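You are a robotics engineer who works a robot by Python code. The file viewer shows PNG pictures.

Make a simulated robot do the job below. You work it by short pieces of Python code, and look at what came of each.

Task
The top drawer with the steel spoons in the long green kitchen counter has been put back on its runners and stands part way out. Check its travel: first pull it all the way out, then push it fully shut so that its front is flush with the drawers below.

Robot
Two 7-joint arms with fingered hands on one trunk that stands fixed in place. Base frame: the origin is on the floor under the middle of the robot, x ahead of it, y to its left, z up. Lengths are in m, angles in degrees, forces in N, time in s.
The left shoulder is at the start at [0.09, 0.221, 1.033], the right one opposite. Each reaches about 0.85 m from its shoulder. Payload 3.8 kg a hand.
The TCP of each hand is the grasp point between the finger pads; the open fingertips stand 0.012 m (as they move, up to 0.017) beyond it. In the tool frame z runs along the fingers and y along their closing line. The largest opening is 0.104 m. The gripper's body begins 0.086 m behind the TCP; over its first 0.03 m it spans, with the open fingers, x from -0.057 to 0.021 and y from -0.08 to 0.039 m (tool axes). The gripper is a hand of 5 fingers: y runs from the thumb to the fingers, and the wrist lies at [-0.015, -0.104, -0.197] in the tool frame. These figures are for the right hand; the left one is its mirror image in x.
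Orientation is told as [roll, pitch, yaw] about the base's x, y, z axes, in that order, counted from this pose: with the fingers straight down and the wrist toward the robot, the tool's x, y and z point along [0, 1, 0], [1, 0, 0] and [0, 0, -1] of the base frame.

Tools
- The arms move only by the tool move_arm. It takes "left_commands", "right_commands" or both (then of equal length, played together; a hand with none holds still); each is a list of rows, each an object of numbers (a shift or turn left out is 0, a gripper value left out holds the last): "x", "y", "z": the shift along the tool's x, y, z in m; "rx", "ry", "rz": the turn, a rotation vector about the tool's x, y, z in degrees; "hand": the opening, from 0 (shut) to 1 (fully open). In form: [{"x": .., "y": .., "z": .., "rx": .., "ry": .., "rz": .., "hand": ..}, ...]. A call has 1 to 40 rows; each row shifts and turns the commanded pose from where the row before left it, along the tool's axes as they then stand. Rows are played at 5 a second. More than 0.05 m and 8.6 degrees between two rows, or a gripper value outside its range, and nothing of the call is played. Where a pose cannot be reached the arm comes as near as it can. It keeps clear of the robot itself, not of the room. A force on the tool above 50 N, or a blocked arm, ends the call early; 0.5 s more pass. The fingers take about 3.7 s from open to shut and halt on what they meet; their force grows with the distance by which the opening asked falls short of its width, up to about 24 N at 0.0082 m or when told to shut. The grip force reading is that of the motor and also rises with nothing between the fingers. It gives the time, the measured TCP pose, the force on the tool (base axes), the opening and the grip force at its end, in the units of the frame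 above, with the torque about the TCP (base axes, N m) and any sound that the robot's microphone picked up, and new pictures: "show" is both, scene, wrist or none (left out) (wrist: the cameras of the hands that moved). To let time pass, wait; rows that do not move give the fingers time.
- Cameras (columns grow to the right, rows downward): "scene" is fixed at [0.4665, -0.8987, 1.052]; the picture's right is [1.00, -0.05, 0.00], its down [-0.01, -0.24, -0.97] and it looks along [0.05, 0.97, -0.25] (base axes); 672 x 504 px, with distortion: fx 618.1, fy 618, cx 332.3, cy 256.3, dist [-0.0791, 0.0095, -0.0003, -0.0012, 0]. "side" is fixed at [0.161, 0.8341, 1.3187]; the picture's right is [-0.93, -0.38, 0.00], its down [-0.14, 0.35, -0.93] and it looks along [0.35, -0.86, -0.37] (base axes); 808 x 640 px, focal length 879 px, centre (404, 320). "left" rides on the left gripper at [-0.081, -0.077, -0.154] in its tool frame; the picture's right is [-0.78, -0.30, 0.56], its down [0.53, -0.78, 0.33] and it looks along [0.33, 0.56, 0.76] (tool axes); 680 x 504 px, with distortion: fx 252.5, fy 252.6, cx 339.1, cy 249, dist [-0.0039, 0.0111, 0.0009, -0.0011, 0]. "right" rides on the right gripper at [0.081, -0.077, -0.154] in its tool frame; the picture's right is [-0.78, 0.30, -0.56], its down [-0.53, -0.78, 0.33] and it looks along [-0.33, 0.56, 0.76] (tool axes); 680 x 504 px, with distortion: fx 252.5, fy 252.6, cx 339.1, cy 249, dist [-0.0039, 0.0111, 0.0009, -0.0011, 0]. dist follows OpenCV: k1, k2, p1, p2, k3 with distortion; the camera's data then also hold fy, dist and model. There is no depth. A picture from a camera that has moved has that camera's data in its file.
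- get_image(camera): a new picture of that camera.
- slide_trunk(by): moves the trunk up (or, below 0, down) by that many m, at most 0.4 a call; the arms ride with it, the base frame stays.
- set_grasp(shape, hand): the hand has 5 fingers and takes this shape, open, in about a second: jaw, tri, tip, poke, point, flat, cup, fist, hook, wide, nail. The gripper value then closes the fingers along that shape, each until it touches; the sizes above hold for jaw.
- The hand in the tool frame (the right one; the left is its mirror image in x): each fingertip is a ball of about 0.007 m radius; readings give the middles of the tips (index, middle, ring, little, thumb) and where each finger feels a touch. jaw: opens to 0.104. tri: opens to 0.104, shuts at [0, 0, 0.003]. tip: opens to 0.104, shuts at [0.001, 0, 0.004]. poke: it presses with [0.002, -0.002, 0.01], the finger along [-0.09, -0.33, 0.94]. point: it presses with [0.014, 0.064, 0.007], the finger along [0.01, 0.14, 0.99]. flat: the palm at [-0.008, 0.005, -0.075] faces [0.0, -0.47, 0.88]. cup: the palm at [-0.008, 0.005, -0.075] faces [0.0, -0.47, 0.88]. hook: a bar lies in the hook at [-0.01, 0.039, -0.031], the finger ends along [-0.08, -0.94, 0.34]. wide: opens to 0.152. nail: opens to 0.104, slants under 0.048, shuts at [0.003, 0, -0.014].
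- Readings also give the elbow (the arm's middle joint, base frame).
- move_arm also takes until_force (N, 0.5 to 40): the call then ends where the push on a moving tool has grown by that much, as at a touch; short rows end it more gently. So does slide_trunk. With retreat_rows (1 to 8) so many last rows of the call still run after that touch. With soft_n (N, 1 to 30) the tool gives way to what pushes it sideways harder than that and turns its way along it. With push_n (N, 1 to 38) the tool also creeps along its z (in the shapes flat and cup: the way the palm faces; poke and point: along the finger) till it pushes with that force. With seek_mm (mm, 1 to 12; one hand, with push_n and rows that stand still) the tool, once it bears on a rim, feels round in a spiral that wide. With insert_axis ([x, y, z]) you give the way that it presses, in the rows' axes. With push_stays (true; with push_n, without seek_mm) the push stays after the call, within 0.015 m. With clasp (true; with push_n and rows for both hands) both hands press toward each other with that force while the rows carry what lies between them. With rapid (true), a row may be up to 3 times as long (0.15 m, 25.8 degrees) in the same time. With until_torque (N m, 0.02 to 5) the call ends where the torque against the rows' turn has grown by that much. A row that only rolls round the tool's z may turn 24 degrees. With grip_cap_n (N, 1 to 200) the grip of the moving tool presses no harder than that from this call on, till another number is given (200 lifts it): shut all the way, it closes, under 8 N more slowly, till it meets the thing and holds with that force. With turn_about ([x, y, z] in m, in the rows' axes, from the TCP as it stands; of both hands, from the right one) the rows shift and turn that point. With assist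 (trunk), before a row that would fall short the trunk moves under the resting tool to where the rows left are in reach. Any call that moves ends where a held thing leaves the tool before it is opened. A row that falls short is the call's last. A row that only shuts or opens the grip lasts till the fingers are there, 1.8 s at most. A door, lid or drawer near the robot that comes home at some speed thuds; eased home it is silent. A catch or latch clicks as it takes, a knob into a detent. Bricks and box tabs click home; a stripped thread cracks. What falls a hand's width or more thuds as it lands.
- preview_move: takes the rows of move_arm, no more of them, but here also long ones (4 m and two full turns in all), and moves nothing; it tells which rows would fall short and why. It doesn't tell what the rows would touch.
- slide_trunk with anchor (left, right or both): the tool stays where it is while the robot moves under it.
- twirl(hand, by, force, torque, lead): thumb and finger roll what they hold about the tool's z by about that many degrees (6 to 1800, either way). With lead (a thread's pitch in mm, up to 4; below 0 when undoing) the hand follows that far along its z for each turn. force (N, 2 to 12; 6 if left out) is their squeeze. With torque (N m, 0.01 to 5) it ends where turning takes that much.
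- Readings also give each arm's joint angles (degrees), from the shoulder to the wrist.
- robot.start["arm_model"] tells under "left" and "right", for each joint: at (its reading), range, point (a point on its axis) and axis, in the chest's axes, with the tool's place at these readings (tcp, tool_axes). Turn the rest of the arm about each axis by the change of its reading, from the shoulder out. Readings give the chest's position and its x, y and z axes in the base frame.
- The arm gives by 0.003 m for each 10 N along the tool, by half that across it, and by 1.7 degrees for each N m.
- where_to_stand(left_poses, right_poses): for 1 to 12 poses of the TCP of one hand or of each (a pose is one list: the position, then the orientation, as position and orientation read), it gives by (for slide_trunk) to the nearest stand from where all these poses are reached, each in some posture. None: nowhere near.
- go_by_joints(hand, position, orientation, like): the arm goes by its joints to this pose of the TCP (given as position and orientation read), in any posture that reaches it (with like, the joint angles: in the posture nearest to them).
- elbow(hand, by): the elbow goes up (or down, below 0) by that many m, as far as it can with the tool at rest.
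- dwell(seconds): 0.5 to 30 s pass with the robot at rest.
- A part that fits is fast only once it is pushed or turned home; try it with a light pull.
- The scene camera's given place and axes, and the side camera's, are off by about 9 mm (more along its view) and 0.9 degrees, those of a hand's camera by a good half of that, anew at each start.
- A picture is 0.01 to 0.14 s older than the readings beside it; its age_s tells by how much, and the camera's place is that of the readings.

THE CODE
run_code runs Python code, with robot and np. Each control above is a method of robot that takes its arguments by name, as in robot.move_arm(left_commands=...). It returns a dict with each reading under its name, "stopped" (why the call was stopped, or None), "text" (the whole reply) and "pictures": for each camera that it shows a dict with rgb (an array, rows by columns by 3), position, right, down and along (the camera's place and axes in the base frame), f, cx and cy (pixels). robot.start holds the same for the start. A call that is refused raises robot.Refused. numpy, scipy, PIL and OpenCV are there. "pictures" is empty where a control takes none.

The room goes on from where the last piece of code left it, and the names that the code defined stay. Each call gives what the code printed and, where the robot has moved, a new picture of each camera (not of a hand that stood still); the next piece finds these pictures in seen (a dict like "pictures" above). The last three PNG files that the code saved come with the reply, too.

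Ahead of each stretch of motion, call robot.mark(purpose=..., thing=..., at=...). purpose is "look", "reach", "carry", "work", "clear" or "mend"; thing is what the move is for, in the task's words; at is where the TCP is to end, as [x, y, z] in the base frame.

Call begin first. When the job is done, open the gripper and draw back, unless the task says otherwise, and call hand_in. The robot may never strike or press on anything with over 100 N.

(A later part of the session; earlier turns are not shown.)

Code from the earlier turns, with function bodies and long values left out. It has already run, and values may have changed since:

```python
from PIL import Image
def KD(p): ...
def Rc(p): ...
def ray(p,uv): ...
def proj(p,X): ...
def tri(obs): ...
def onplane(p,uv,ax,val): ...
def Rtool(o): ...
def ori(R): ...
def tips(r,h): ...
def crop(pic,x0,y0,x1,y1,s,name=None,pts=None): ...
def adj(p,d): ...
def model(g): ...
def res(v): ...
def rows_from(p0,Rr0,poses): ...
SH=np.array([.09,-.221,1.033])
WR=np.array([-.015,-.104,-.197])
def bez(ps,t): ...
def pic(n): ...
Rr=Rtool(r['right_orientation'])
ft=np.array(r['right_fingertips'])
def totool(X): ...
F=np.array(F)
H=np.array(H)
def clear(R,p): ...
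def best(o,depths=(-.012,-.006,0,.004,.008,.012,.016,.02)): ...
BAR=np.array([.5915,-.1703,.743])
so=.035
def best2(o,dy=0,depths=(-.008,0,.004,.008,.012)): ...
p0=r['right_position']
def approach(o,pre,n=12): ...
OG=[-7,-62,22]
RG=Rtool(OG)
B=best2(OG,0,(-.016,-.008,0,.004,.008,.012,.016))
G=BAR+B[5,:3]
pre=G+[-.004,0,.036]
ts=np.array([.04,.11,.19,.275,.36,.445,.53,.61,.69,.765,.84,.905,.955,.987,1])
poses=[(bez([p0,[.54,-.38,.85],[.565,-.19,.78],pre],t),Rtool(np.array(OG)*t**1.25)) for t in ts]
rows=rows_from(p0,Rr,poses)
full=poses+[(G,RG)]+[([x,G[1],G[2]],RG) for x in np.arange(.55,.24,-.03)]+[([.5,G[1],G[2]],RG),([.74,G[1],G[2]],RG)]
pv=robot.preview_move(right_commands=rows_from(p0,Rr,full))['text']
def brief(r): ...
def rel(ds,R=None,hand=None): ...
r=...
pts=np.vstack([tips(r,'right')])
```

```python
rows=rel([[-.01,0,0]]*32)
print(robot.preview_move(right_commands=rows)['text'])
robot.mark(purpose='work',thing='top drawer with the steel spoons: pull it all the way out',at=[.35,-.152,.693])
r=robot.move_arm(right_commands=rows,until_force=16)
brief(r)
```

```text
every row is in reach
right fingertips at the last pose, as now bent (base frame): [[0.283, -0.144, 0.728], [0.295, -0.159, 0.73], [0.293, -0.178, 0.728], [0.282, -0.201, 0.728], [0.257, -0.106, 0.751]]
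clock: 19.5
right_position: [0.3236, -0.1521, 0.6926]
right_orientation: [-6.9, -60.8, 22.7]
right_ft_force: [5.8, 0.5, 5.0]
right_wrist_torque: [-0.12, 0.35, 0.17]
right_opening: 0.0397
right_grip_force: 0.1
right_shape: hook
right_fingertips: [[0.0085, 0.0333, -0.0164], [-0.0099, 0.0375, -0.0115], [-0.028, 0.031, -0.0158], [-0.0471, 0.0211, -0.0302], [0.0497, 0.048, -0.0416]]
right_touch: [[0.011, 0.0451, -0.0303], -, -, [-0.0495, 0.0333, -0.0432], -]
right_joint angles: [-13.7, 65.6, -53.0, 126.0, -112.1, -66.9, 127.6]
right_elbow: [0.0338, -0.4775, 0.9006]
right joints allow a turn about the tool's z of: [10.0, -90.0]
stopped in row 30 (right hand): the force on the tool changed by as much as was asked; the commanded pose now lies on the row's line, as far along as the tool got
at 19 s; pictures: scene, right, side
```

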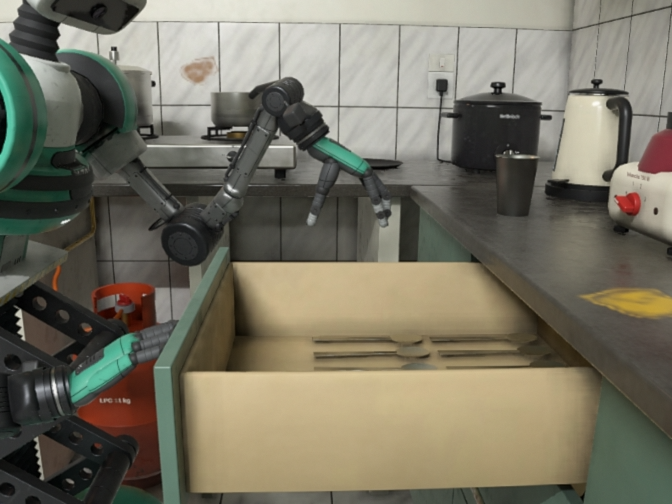

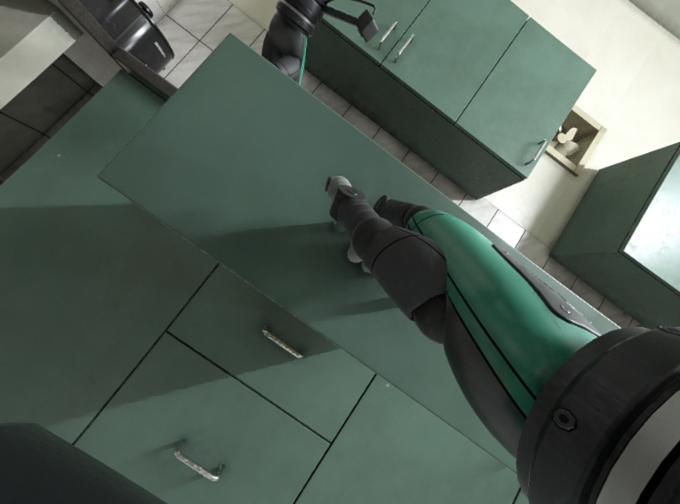

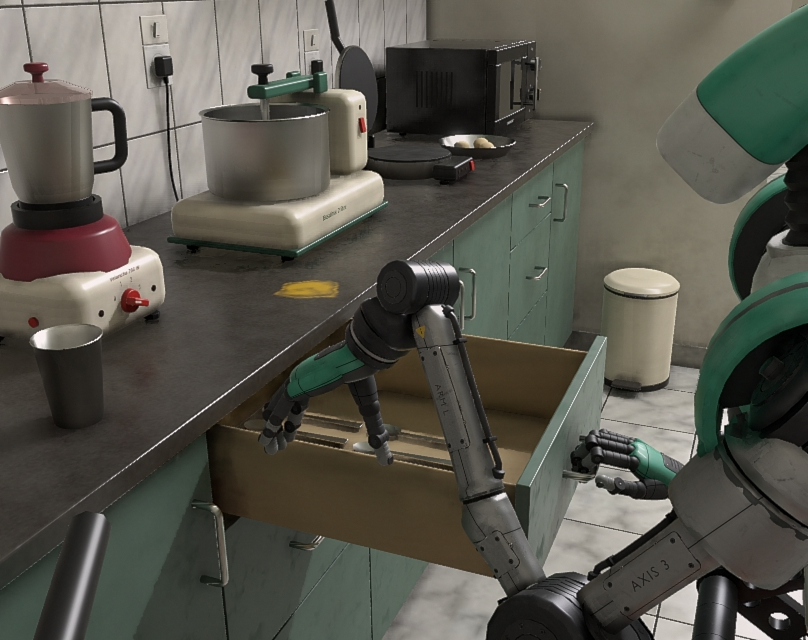

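```python
print(r['left_ft_force'],r['left_position'],r['left_elbow'])
q=pic('scene'); q2=pic('side')
print('front -y top',onplane(q,(155,367),1,-.393),onplane(q2,(606,338),1,-.393),'+y top',onplane(q,(218,247),1,.0524),onplane(q2,(528,487),1,.0524))
crop(q,0,230,330,504,3,'a.png'); crop(q2,440,320,760,600,3,'b.png'); crop(q,400,240,640,420,4,'c.png')
```

```text
[0.2, 0.2, 0.1] [0.5491, 0.1025, 0.8562] [0.268, 0.2444, 0.8031]
front -y top [ 0.3466 -0.393   0.8254] [ 0.3464 -0.393   0.8216] +y top [0.344  0.0524 0.8249] [0.3477 0.0524 0.8232]
at 19 s; pictures: a.png, b.png, c.png
```

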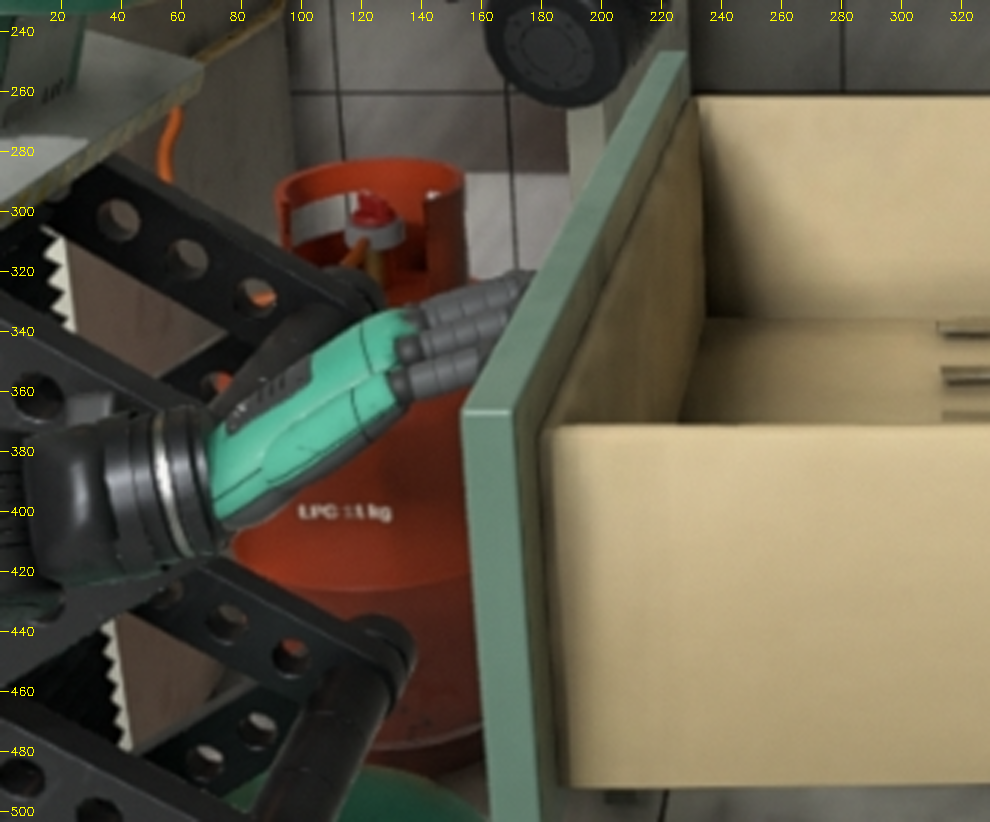

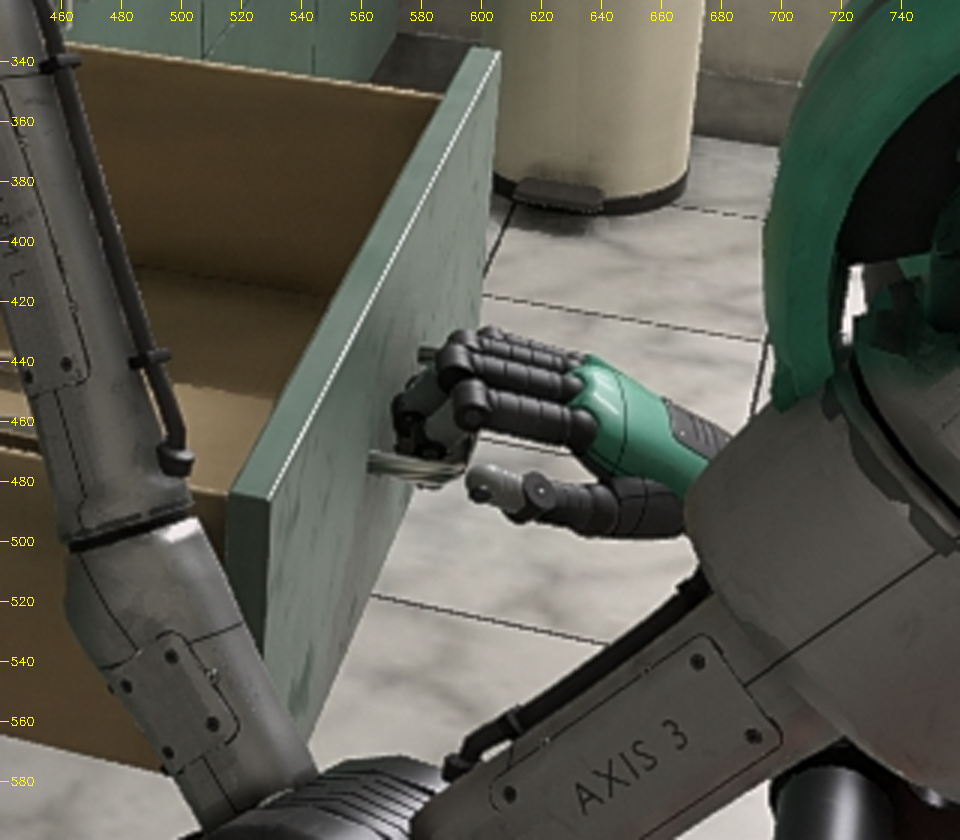

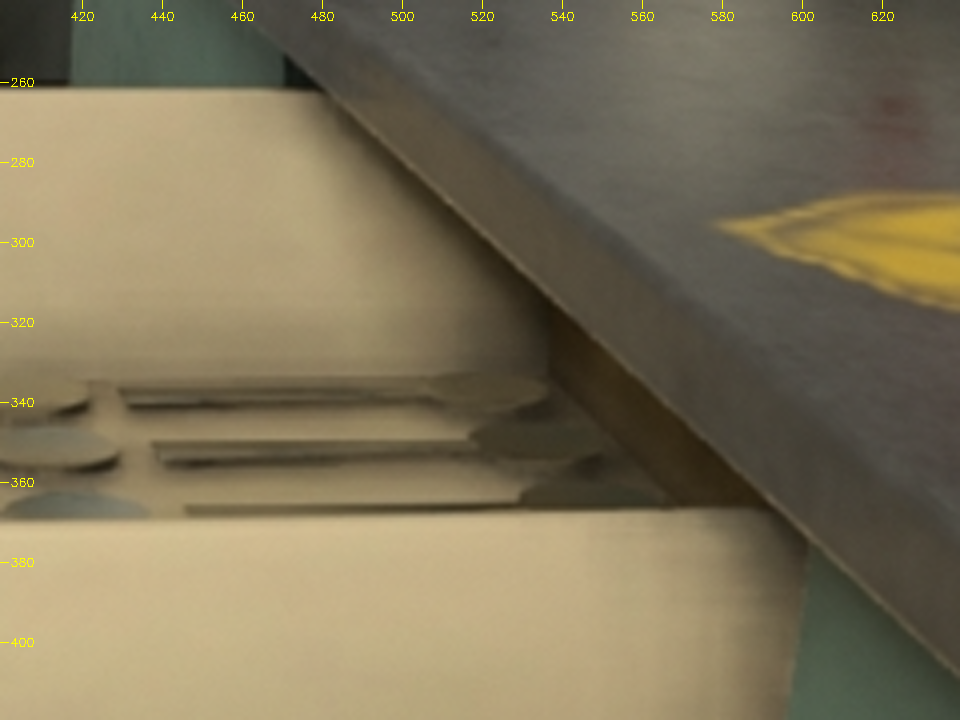

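```python
print('back wall',onplane(q,(537,333),1,.028),'front inner',onplane(q,(234,335),1,.028))
steps=[.004,.009,.014]+[.018]*18+[.015,.011,.008]
print(sum(steps))
print(robot.preview_move(right_commands=rel([[s,0,0] for s in steps]+[[.03,0,0]]))['text'])
```

```text
back wall [0.8582 0.028  0.6834] front inner [0.3667 0.028  0.6874]
0.38499999999999995
every row is in reach
right fingertips at the last pose, as now bent (base frame): [[0.734, -0.143, 0.728], [0.745, -0.158, 0.73], [0.743, -0.178, 0.728], [0.731, -0.201, 0.727], [0.707, -0.105, 0.751]]
at 19 s; pictures: scene, side
```

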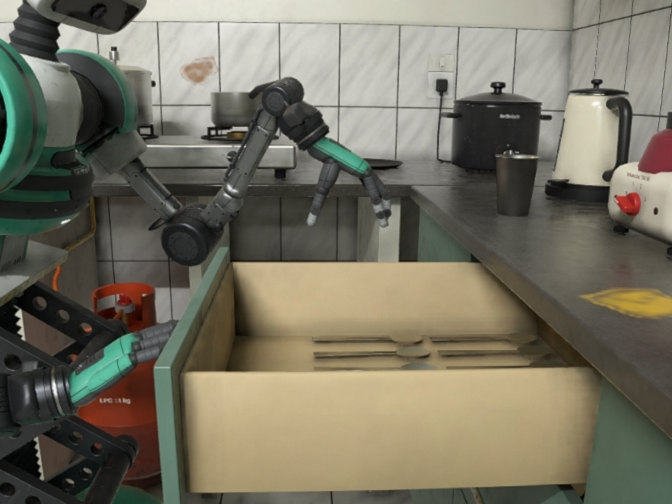

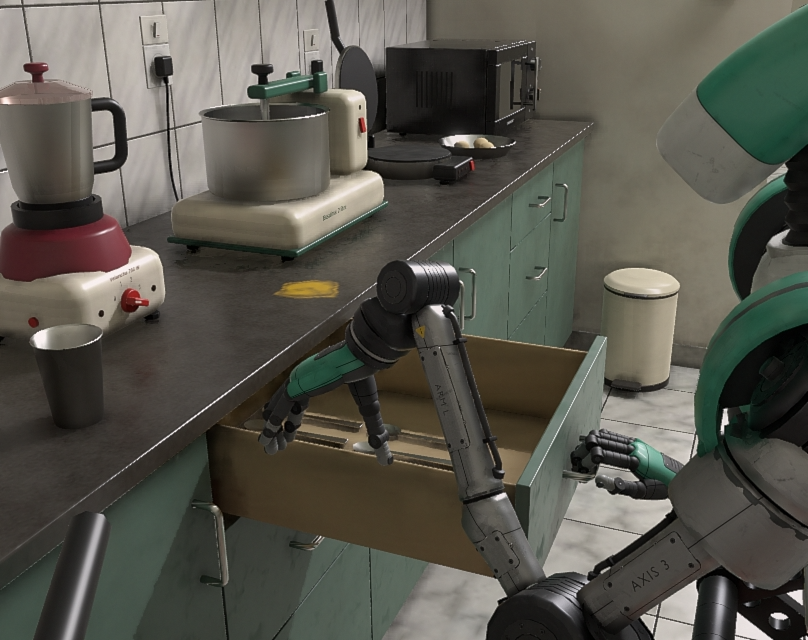

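```python
robot.mark(purpose='work',thing='top drawer with the steel spoons: push it fully shut',at=[.728,-.152,.693])
steps=[.004,.009,.014]+[.018]*18+[.014,.009,.006]
r=robot.move_arm(right_commands=rel([[s,0,0] for s in steps])); brief(r)
if r['stopped'] is None and np.linalg.norm(r['right_ft_force'])<15:
    r=robot.move_arm(right_commands=rel([[.004,0,0]]*3+[[.003,0,0]]*10),until_force=14); brief(r)
q=pic('scene'); q2=pic('side')
crop(q,400,230,660,504,4,'a.png'); crop(q2,170,330,430,620,4,'b.png')
```

```text
clock: 24.7
right_position: [0.7004, -0.154, 0.6924]
right_orientation: [-7.6, -62.1, 23.0]
right_ft_force: [-1.8, 0.4, 4.1]
right_wrist_torque: [-0.11, -0.05, 0.18]
right_opening: 0.0398
right_grip_force: 0.0
right_shape: hook
right_fingertips: [[0.0079, 0.033, -0.0168], [-0.0106, 0.0365, -0.0107], [-0.028, 0.031, -0.0158], [-0.0457, 0.021, -0.0303], [0.0497, 0.048, -0.0416]]
right_touch: [[0.0126, 0.0451, -0.0309], [-0.0125, 0.0557, -0.0098], -, [-0.0477, 0.0335, -0.0443], -]
right_joint angles: [42.3, 34.8, -51.8, 75.9, -108.0, -30.4, 149.6]
right_elbow: [0.2168, -0.3689, 0.8133]
right joints allow a turn about the tool's z of: [160.0, -120.0]
clock: 27.5
right_position: [0.7272, -0.1534, 0.6916]
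right_orientation: [-8.6, -63.0, 24.1]
right_ft_force: [-6.2, -1.3, 1.8]
right_wrist_torque: [-0.03, -0.28, 0.1]
right_opening: 0.0398
right_grip_force: 0.1
right_shape: hook
right_fingertips: [[0.0079, 0.033, -0.0168], [-0.0106, 0.0365, -0.0107], [-0.028, 0.031, -0.0158], [-0.0457, 0.021, -0.0303], [0.0497, 0.048, -0.0416]]
right_touch: [[0.012, 0.0449, -0.0321], [-0.0137, 0.0563, -0.0109], -, [-0.0472, 0.0334, -0.0438], -]
right_joint angles: [48.2, 31.7, -55.7, 67.4, -111.7, -32.2, 155.8]
right_elbow: [0.2403, -0.3557, 0.8207]
right joints allow a turn about the tool's z of: [230.0, -120.0]
heard: thud
stopped in row 12 (right hand): the force on the tool changed by as much as was asked; the commanded pose now lies on the row's line, as far along as the tool got
at 28 s; pictures: scene, right, side, a.png, b.png
```

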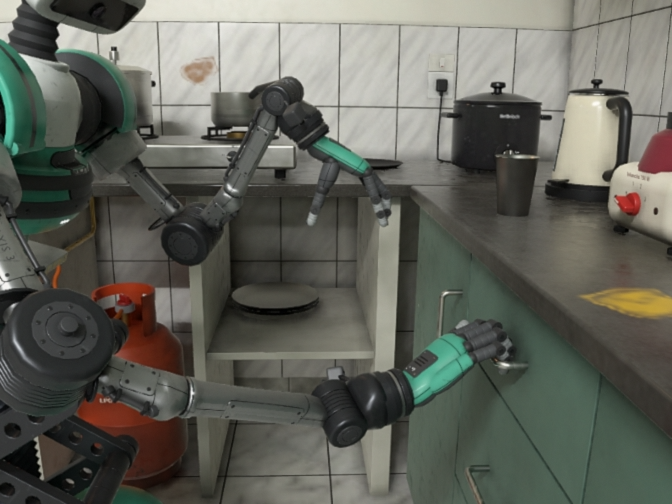

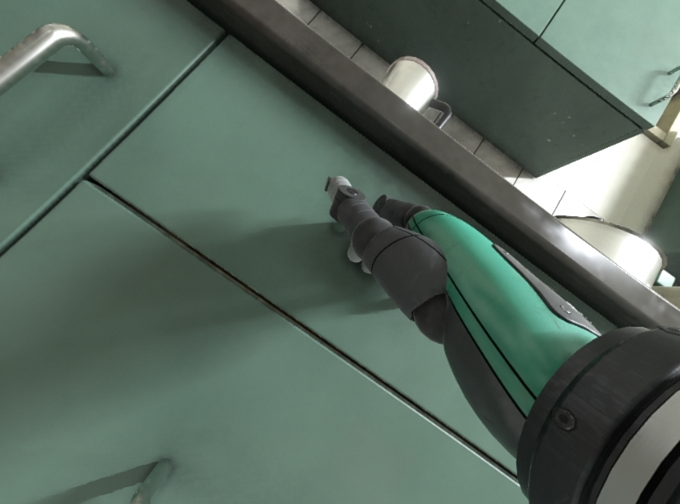

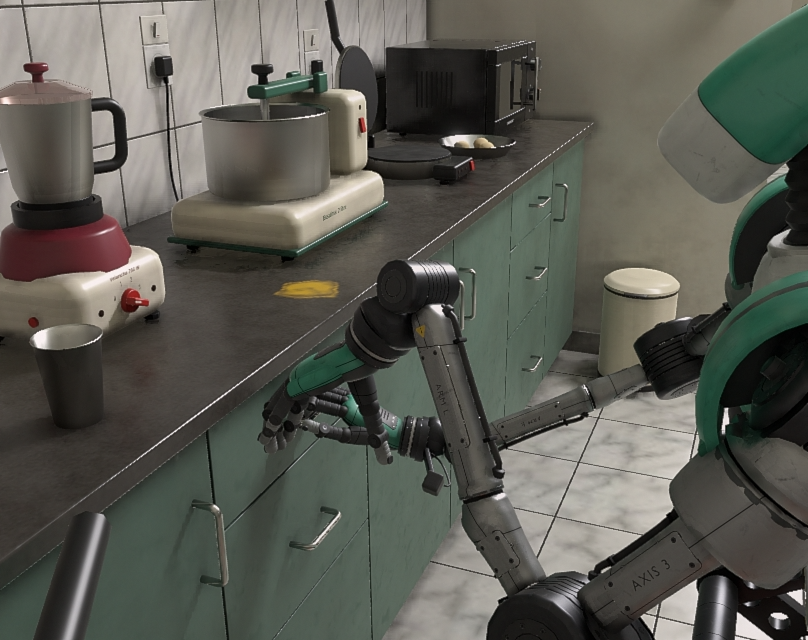

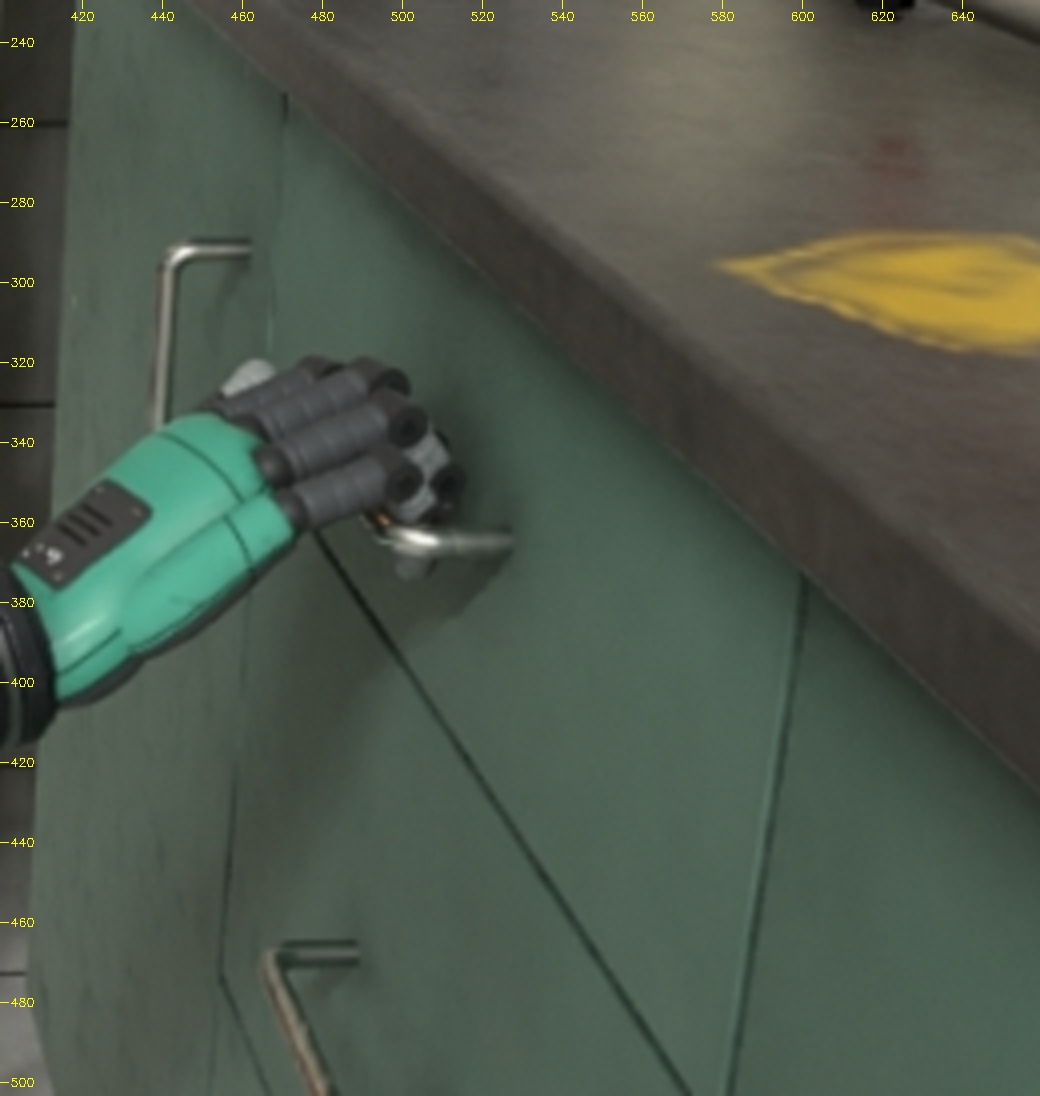

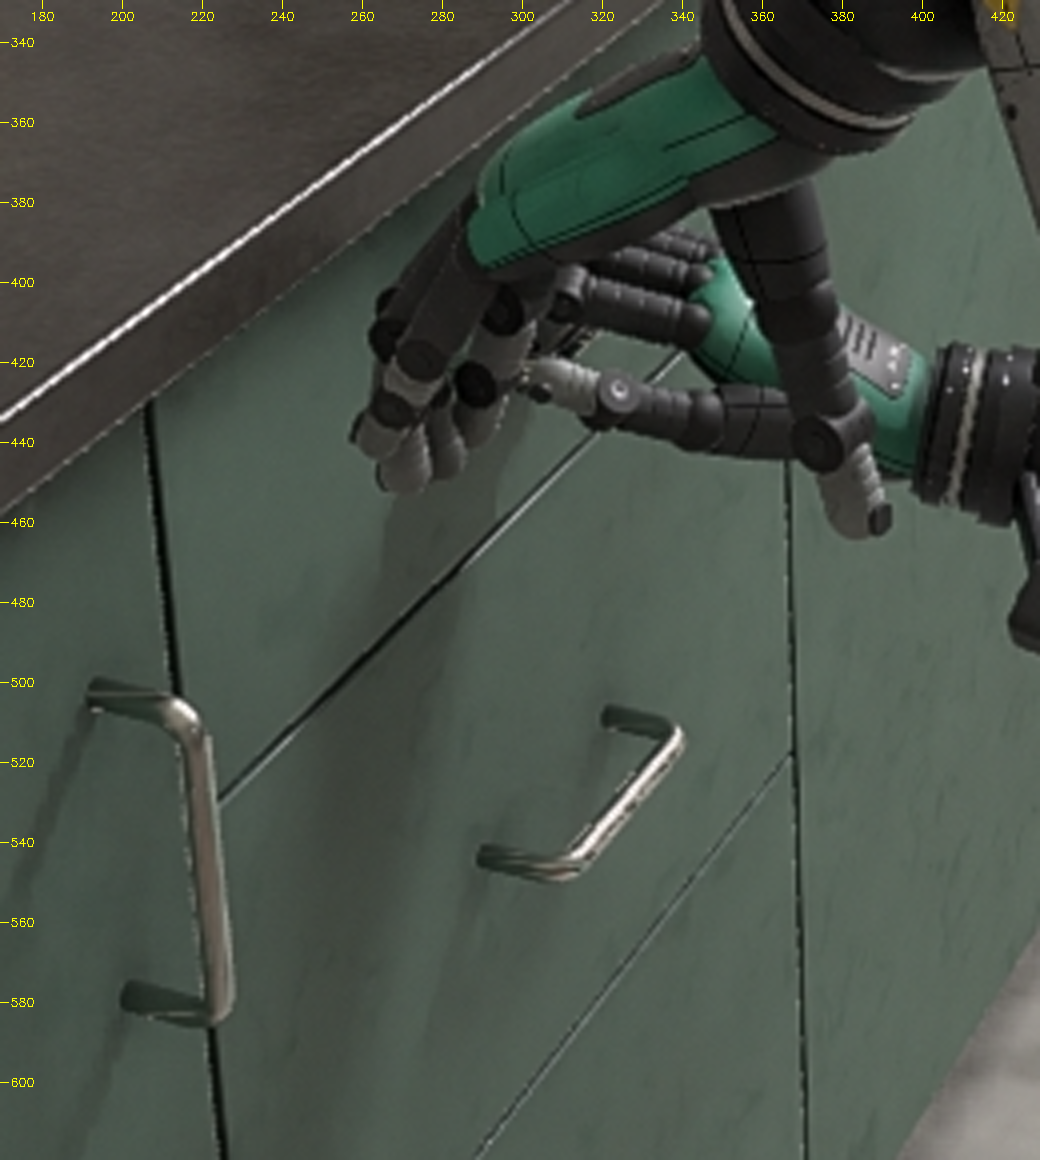

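```python
shut_scene=q; shut_side=q2
print('worktop underside',onplane(q2,(250,398),0,.723),'knuckle top now',((F[:,:3]@Rtool(r['right_orientation']).T)[:,2]+F[:,3]).max()+r['right_position'][2])
robot.mark(purpose='clear',thing='handle of the top drawer with the steel spoons',at=[.60,-.175,.735])
r=robot.move_arm(right_commands=rel([[-.001,0,.004],[0,0,.006],[0,0,.007],[0,0,.007],[-.001,0,.007],[-.004,0,.005]])); brief(r)
tz=tips(r,'right')[:4,2].min(); print('lowest tip',tz)
if r['stopped'] is None and tz>.758:
    r=robot.move_arm(right_commands=rel([[-.008,0,.001],[-.018,-.002,0],[-.028,-.005,.001],[-.03,-.007,.002],[-.025,-.005,.002],[-.012,-.003,.001]])); brief(r)
q=pic('scene'); q2=pic('side')
crop(q,400,230,660,504,4,'a.png'); crop(q2,170,330,430,620,4,'b.png')
Image.fromarray(np.vstack([crop(shut_scene,480,345,620,405,8),crop(q,480,345,620,405,8)])).save('c.png')
```

```text
worktop underside [ 0.723  -0.0103  0.8301] knuckle top now 0.7783516751916912
clock: 29.2
right_position: [0.7242, -0.1518, 0.7278]
right_orientation: [-7.6, -62.1, 22.6]
right_ft_force: [-0.2, -0.1, 0.3]
right_wrist_torque: [-0.01, 0.02, -0.02]
right_opening: 0.0396
right_grip_force: 0.1
right_shape: hook
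right_fingertips: [[0.0079, 0.033, -0.0168], [-0.01, 0.0403, -0.011], [-0.028, 0.031, -0.0158], [-0.0454, 0.0217, -0.0308], [0.0497, 0.048, -0.0416]]
right_joint angles: [44.8, 34.1, -48.7, 77.4, -103.5, -25.3, 144.6]
right_elbow: [0.2271, -0.3646, 0.819]
right joints allow a turn about the tool's z of: [220.0, -80.0]
lowest tip 0.7640730052741029
clock: 30.9
right_position: [0.602, -0.1736, 0.7357]
right_orientation: [-7.6, -62.1, 22.6]
right_ft_force: [0.5, 0.1, -0.2]
right_wrist_torque: [-0.02, -0.02, -0.02]
right_opening: 0.0396
right_grip_force: 0.0
right_shape: hook
right_fingertips: [[0.0079, 0.033, -0.0168], [-0.0109, 0.037, -0.0097], [-0.028, 0.031, -0.0158], [-0.0454, 0.0217, -0.0308], [0.0497, 0.048, -0.0416]]
right_joint angles: [22.1, 49.5, -40.5, 105.3, -93.4, -31.5, 131.8]
right_elbow: [0.1332, -0.432, 0.8319]
right joints allow a turn about the tool's z of: [150.0, -70.0]
at 31 s; pictures: scene, right, side, a.png, b.png, c.png
```

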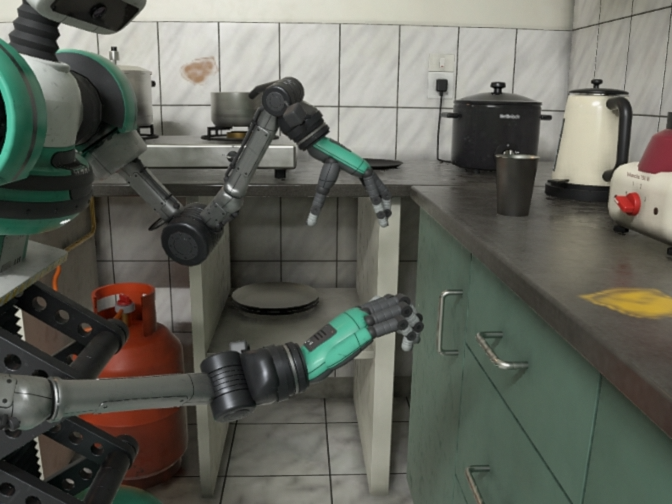

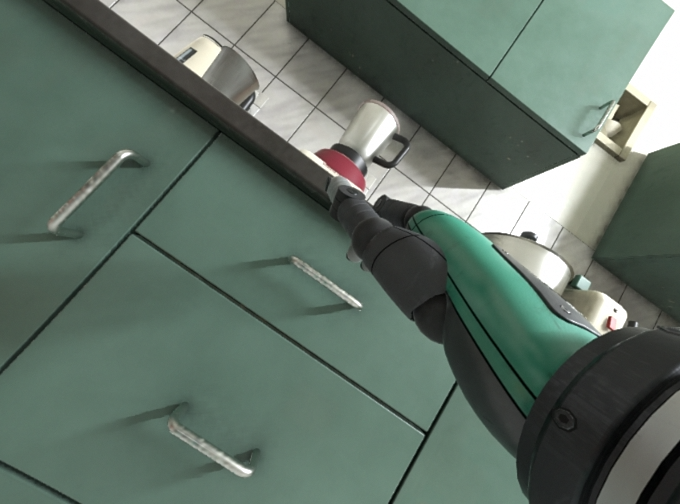

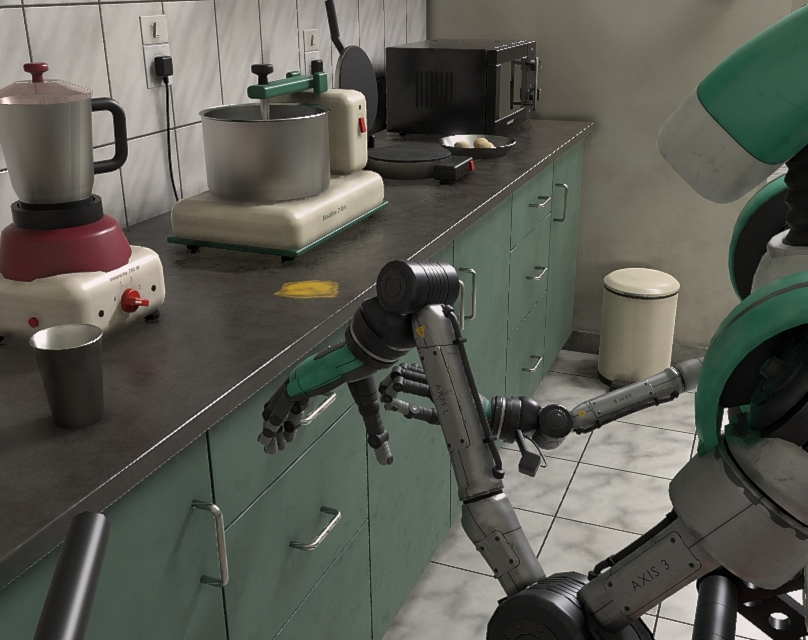

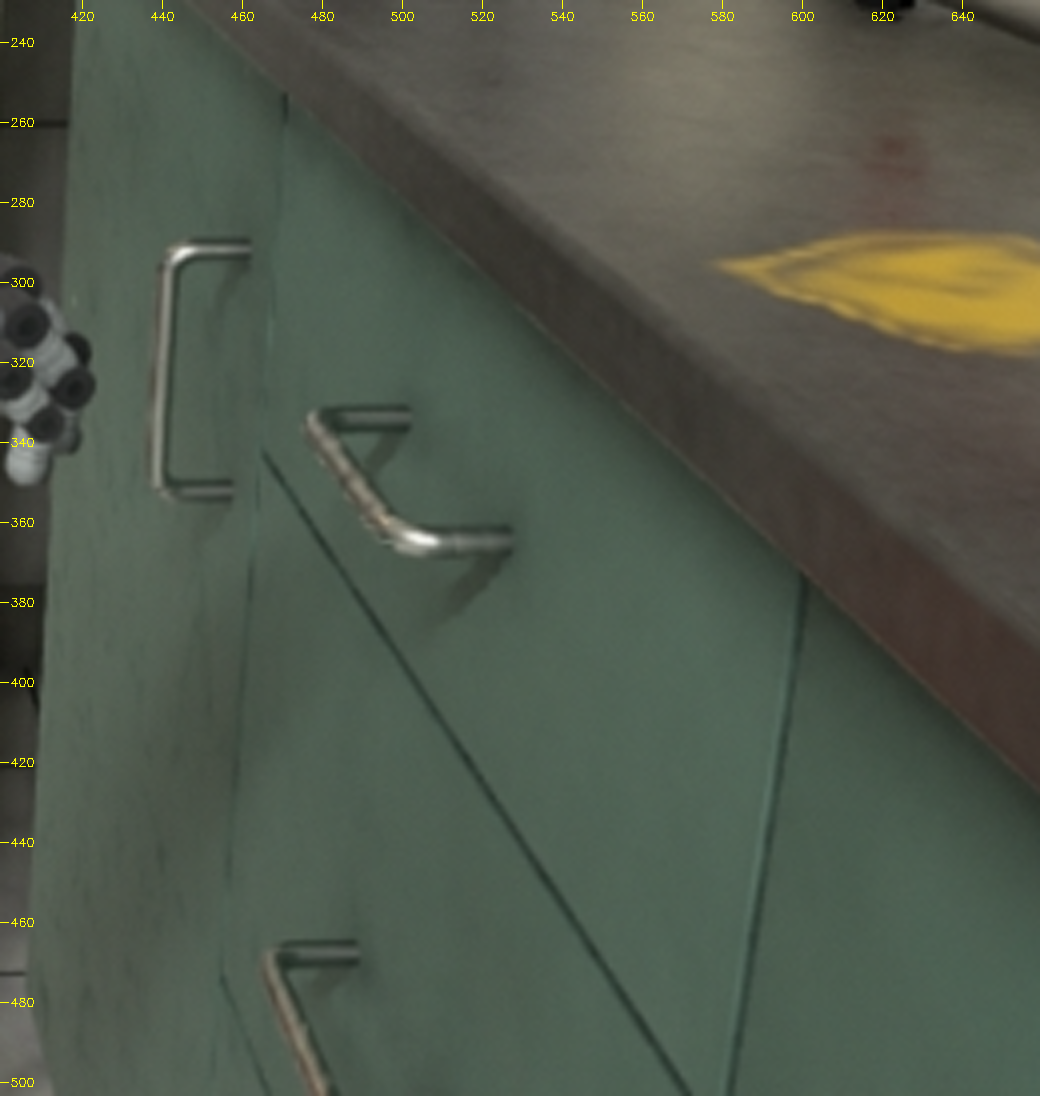

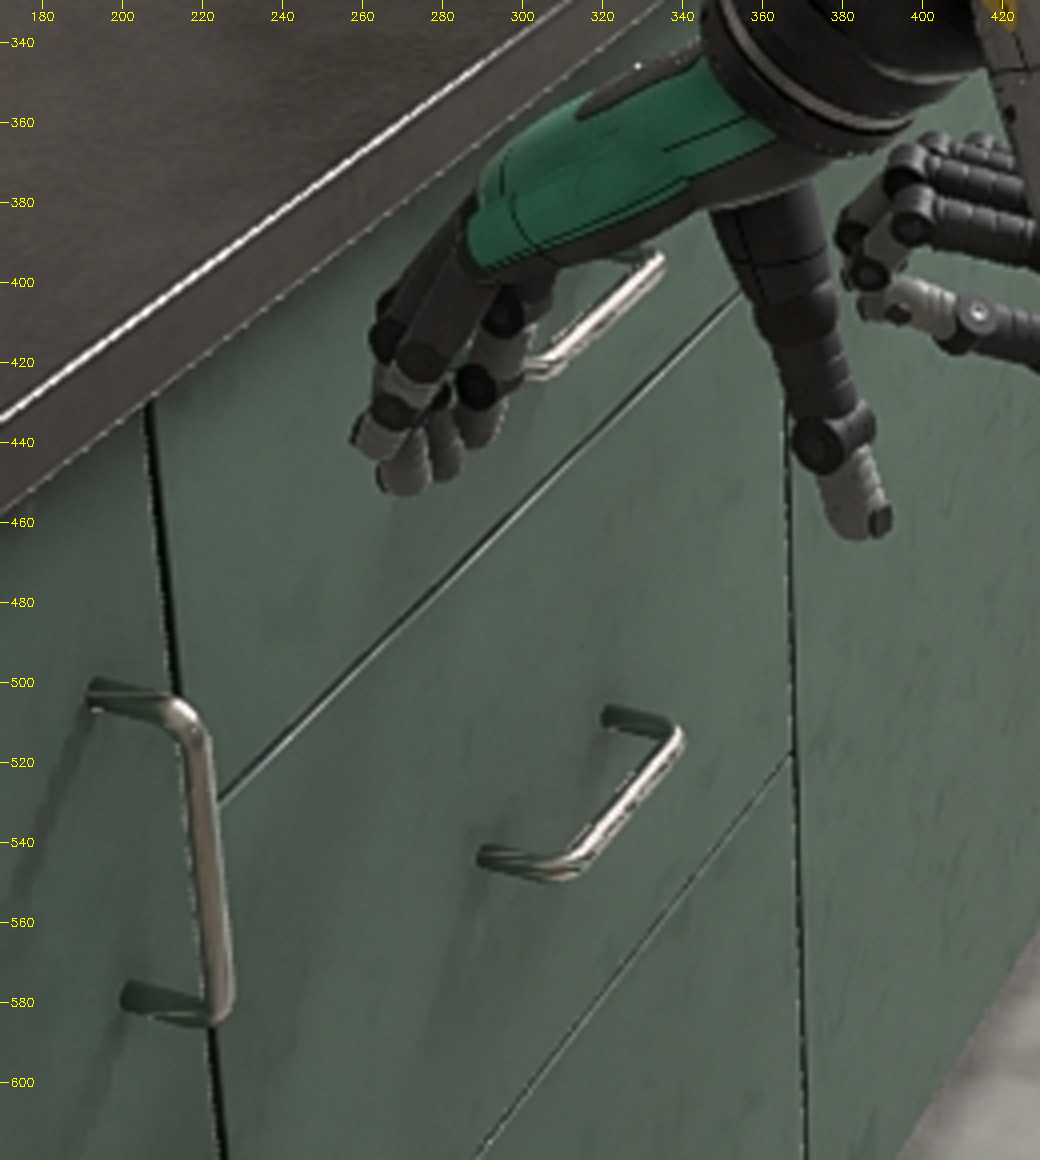

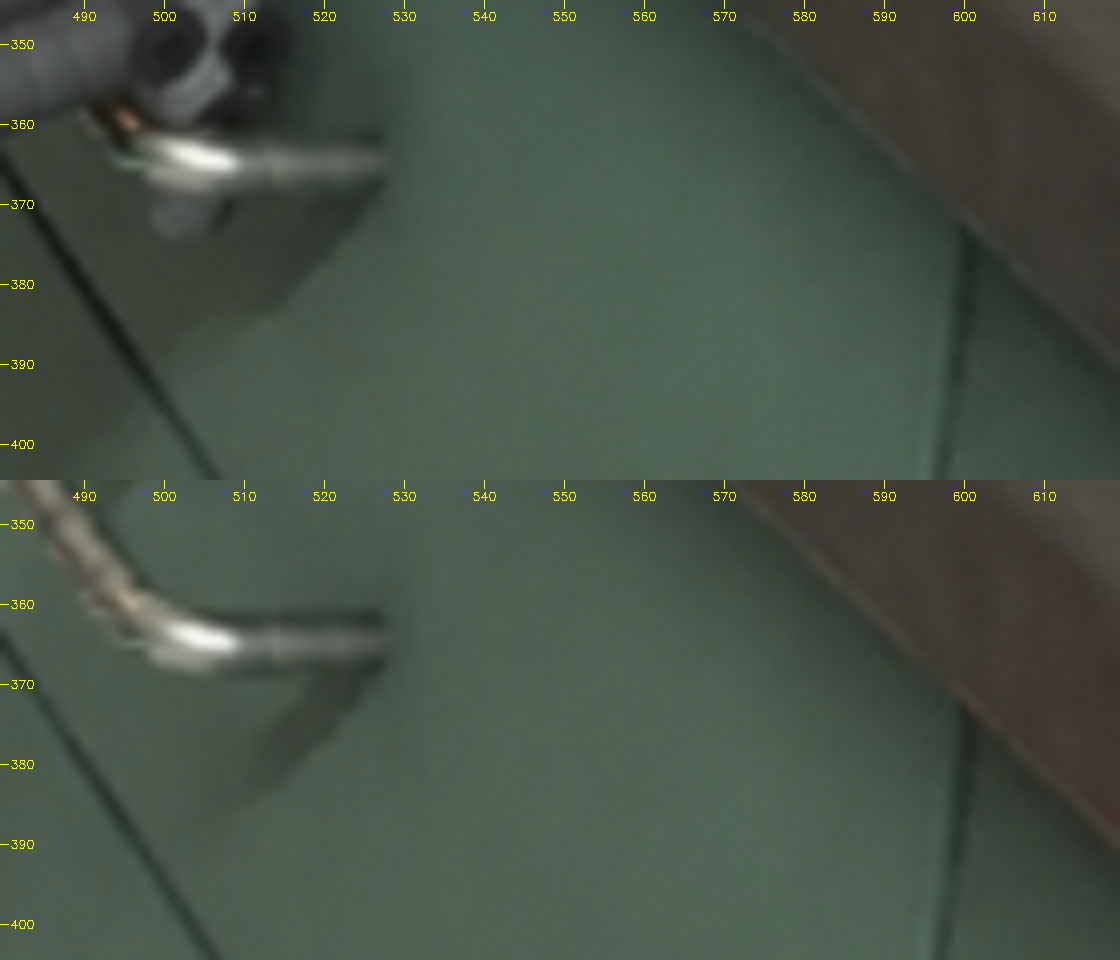

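```python
print('top drawer foot',onplane(q,(502,334),1,-.12),'drawer below foot',onplane(q,(489,467.7),1,-.12))
print(r['left_opening'],r['right_opening'],r['right_grip_force'])
```

```text
top drawer foot [ 0.747  -0.12    0.7423] drawer below foot [ 0.7458 -0.12    0.5327]
0.1036 0.0396 0.0
at 31 s; pictures: none, as the robot has not moved
```

Request:
hand_in()

```text
Handed in.
```

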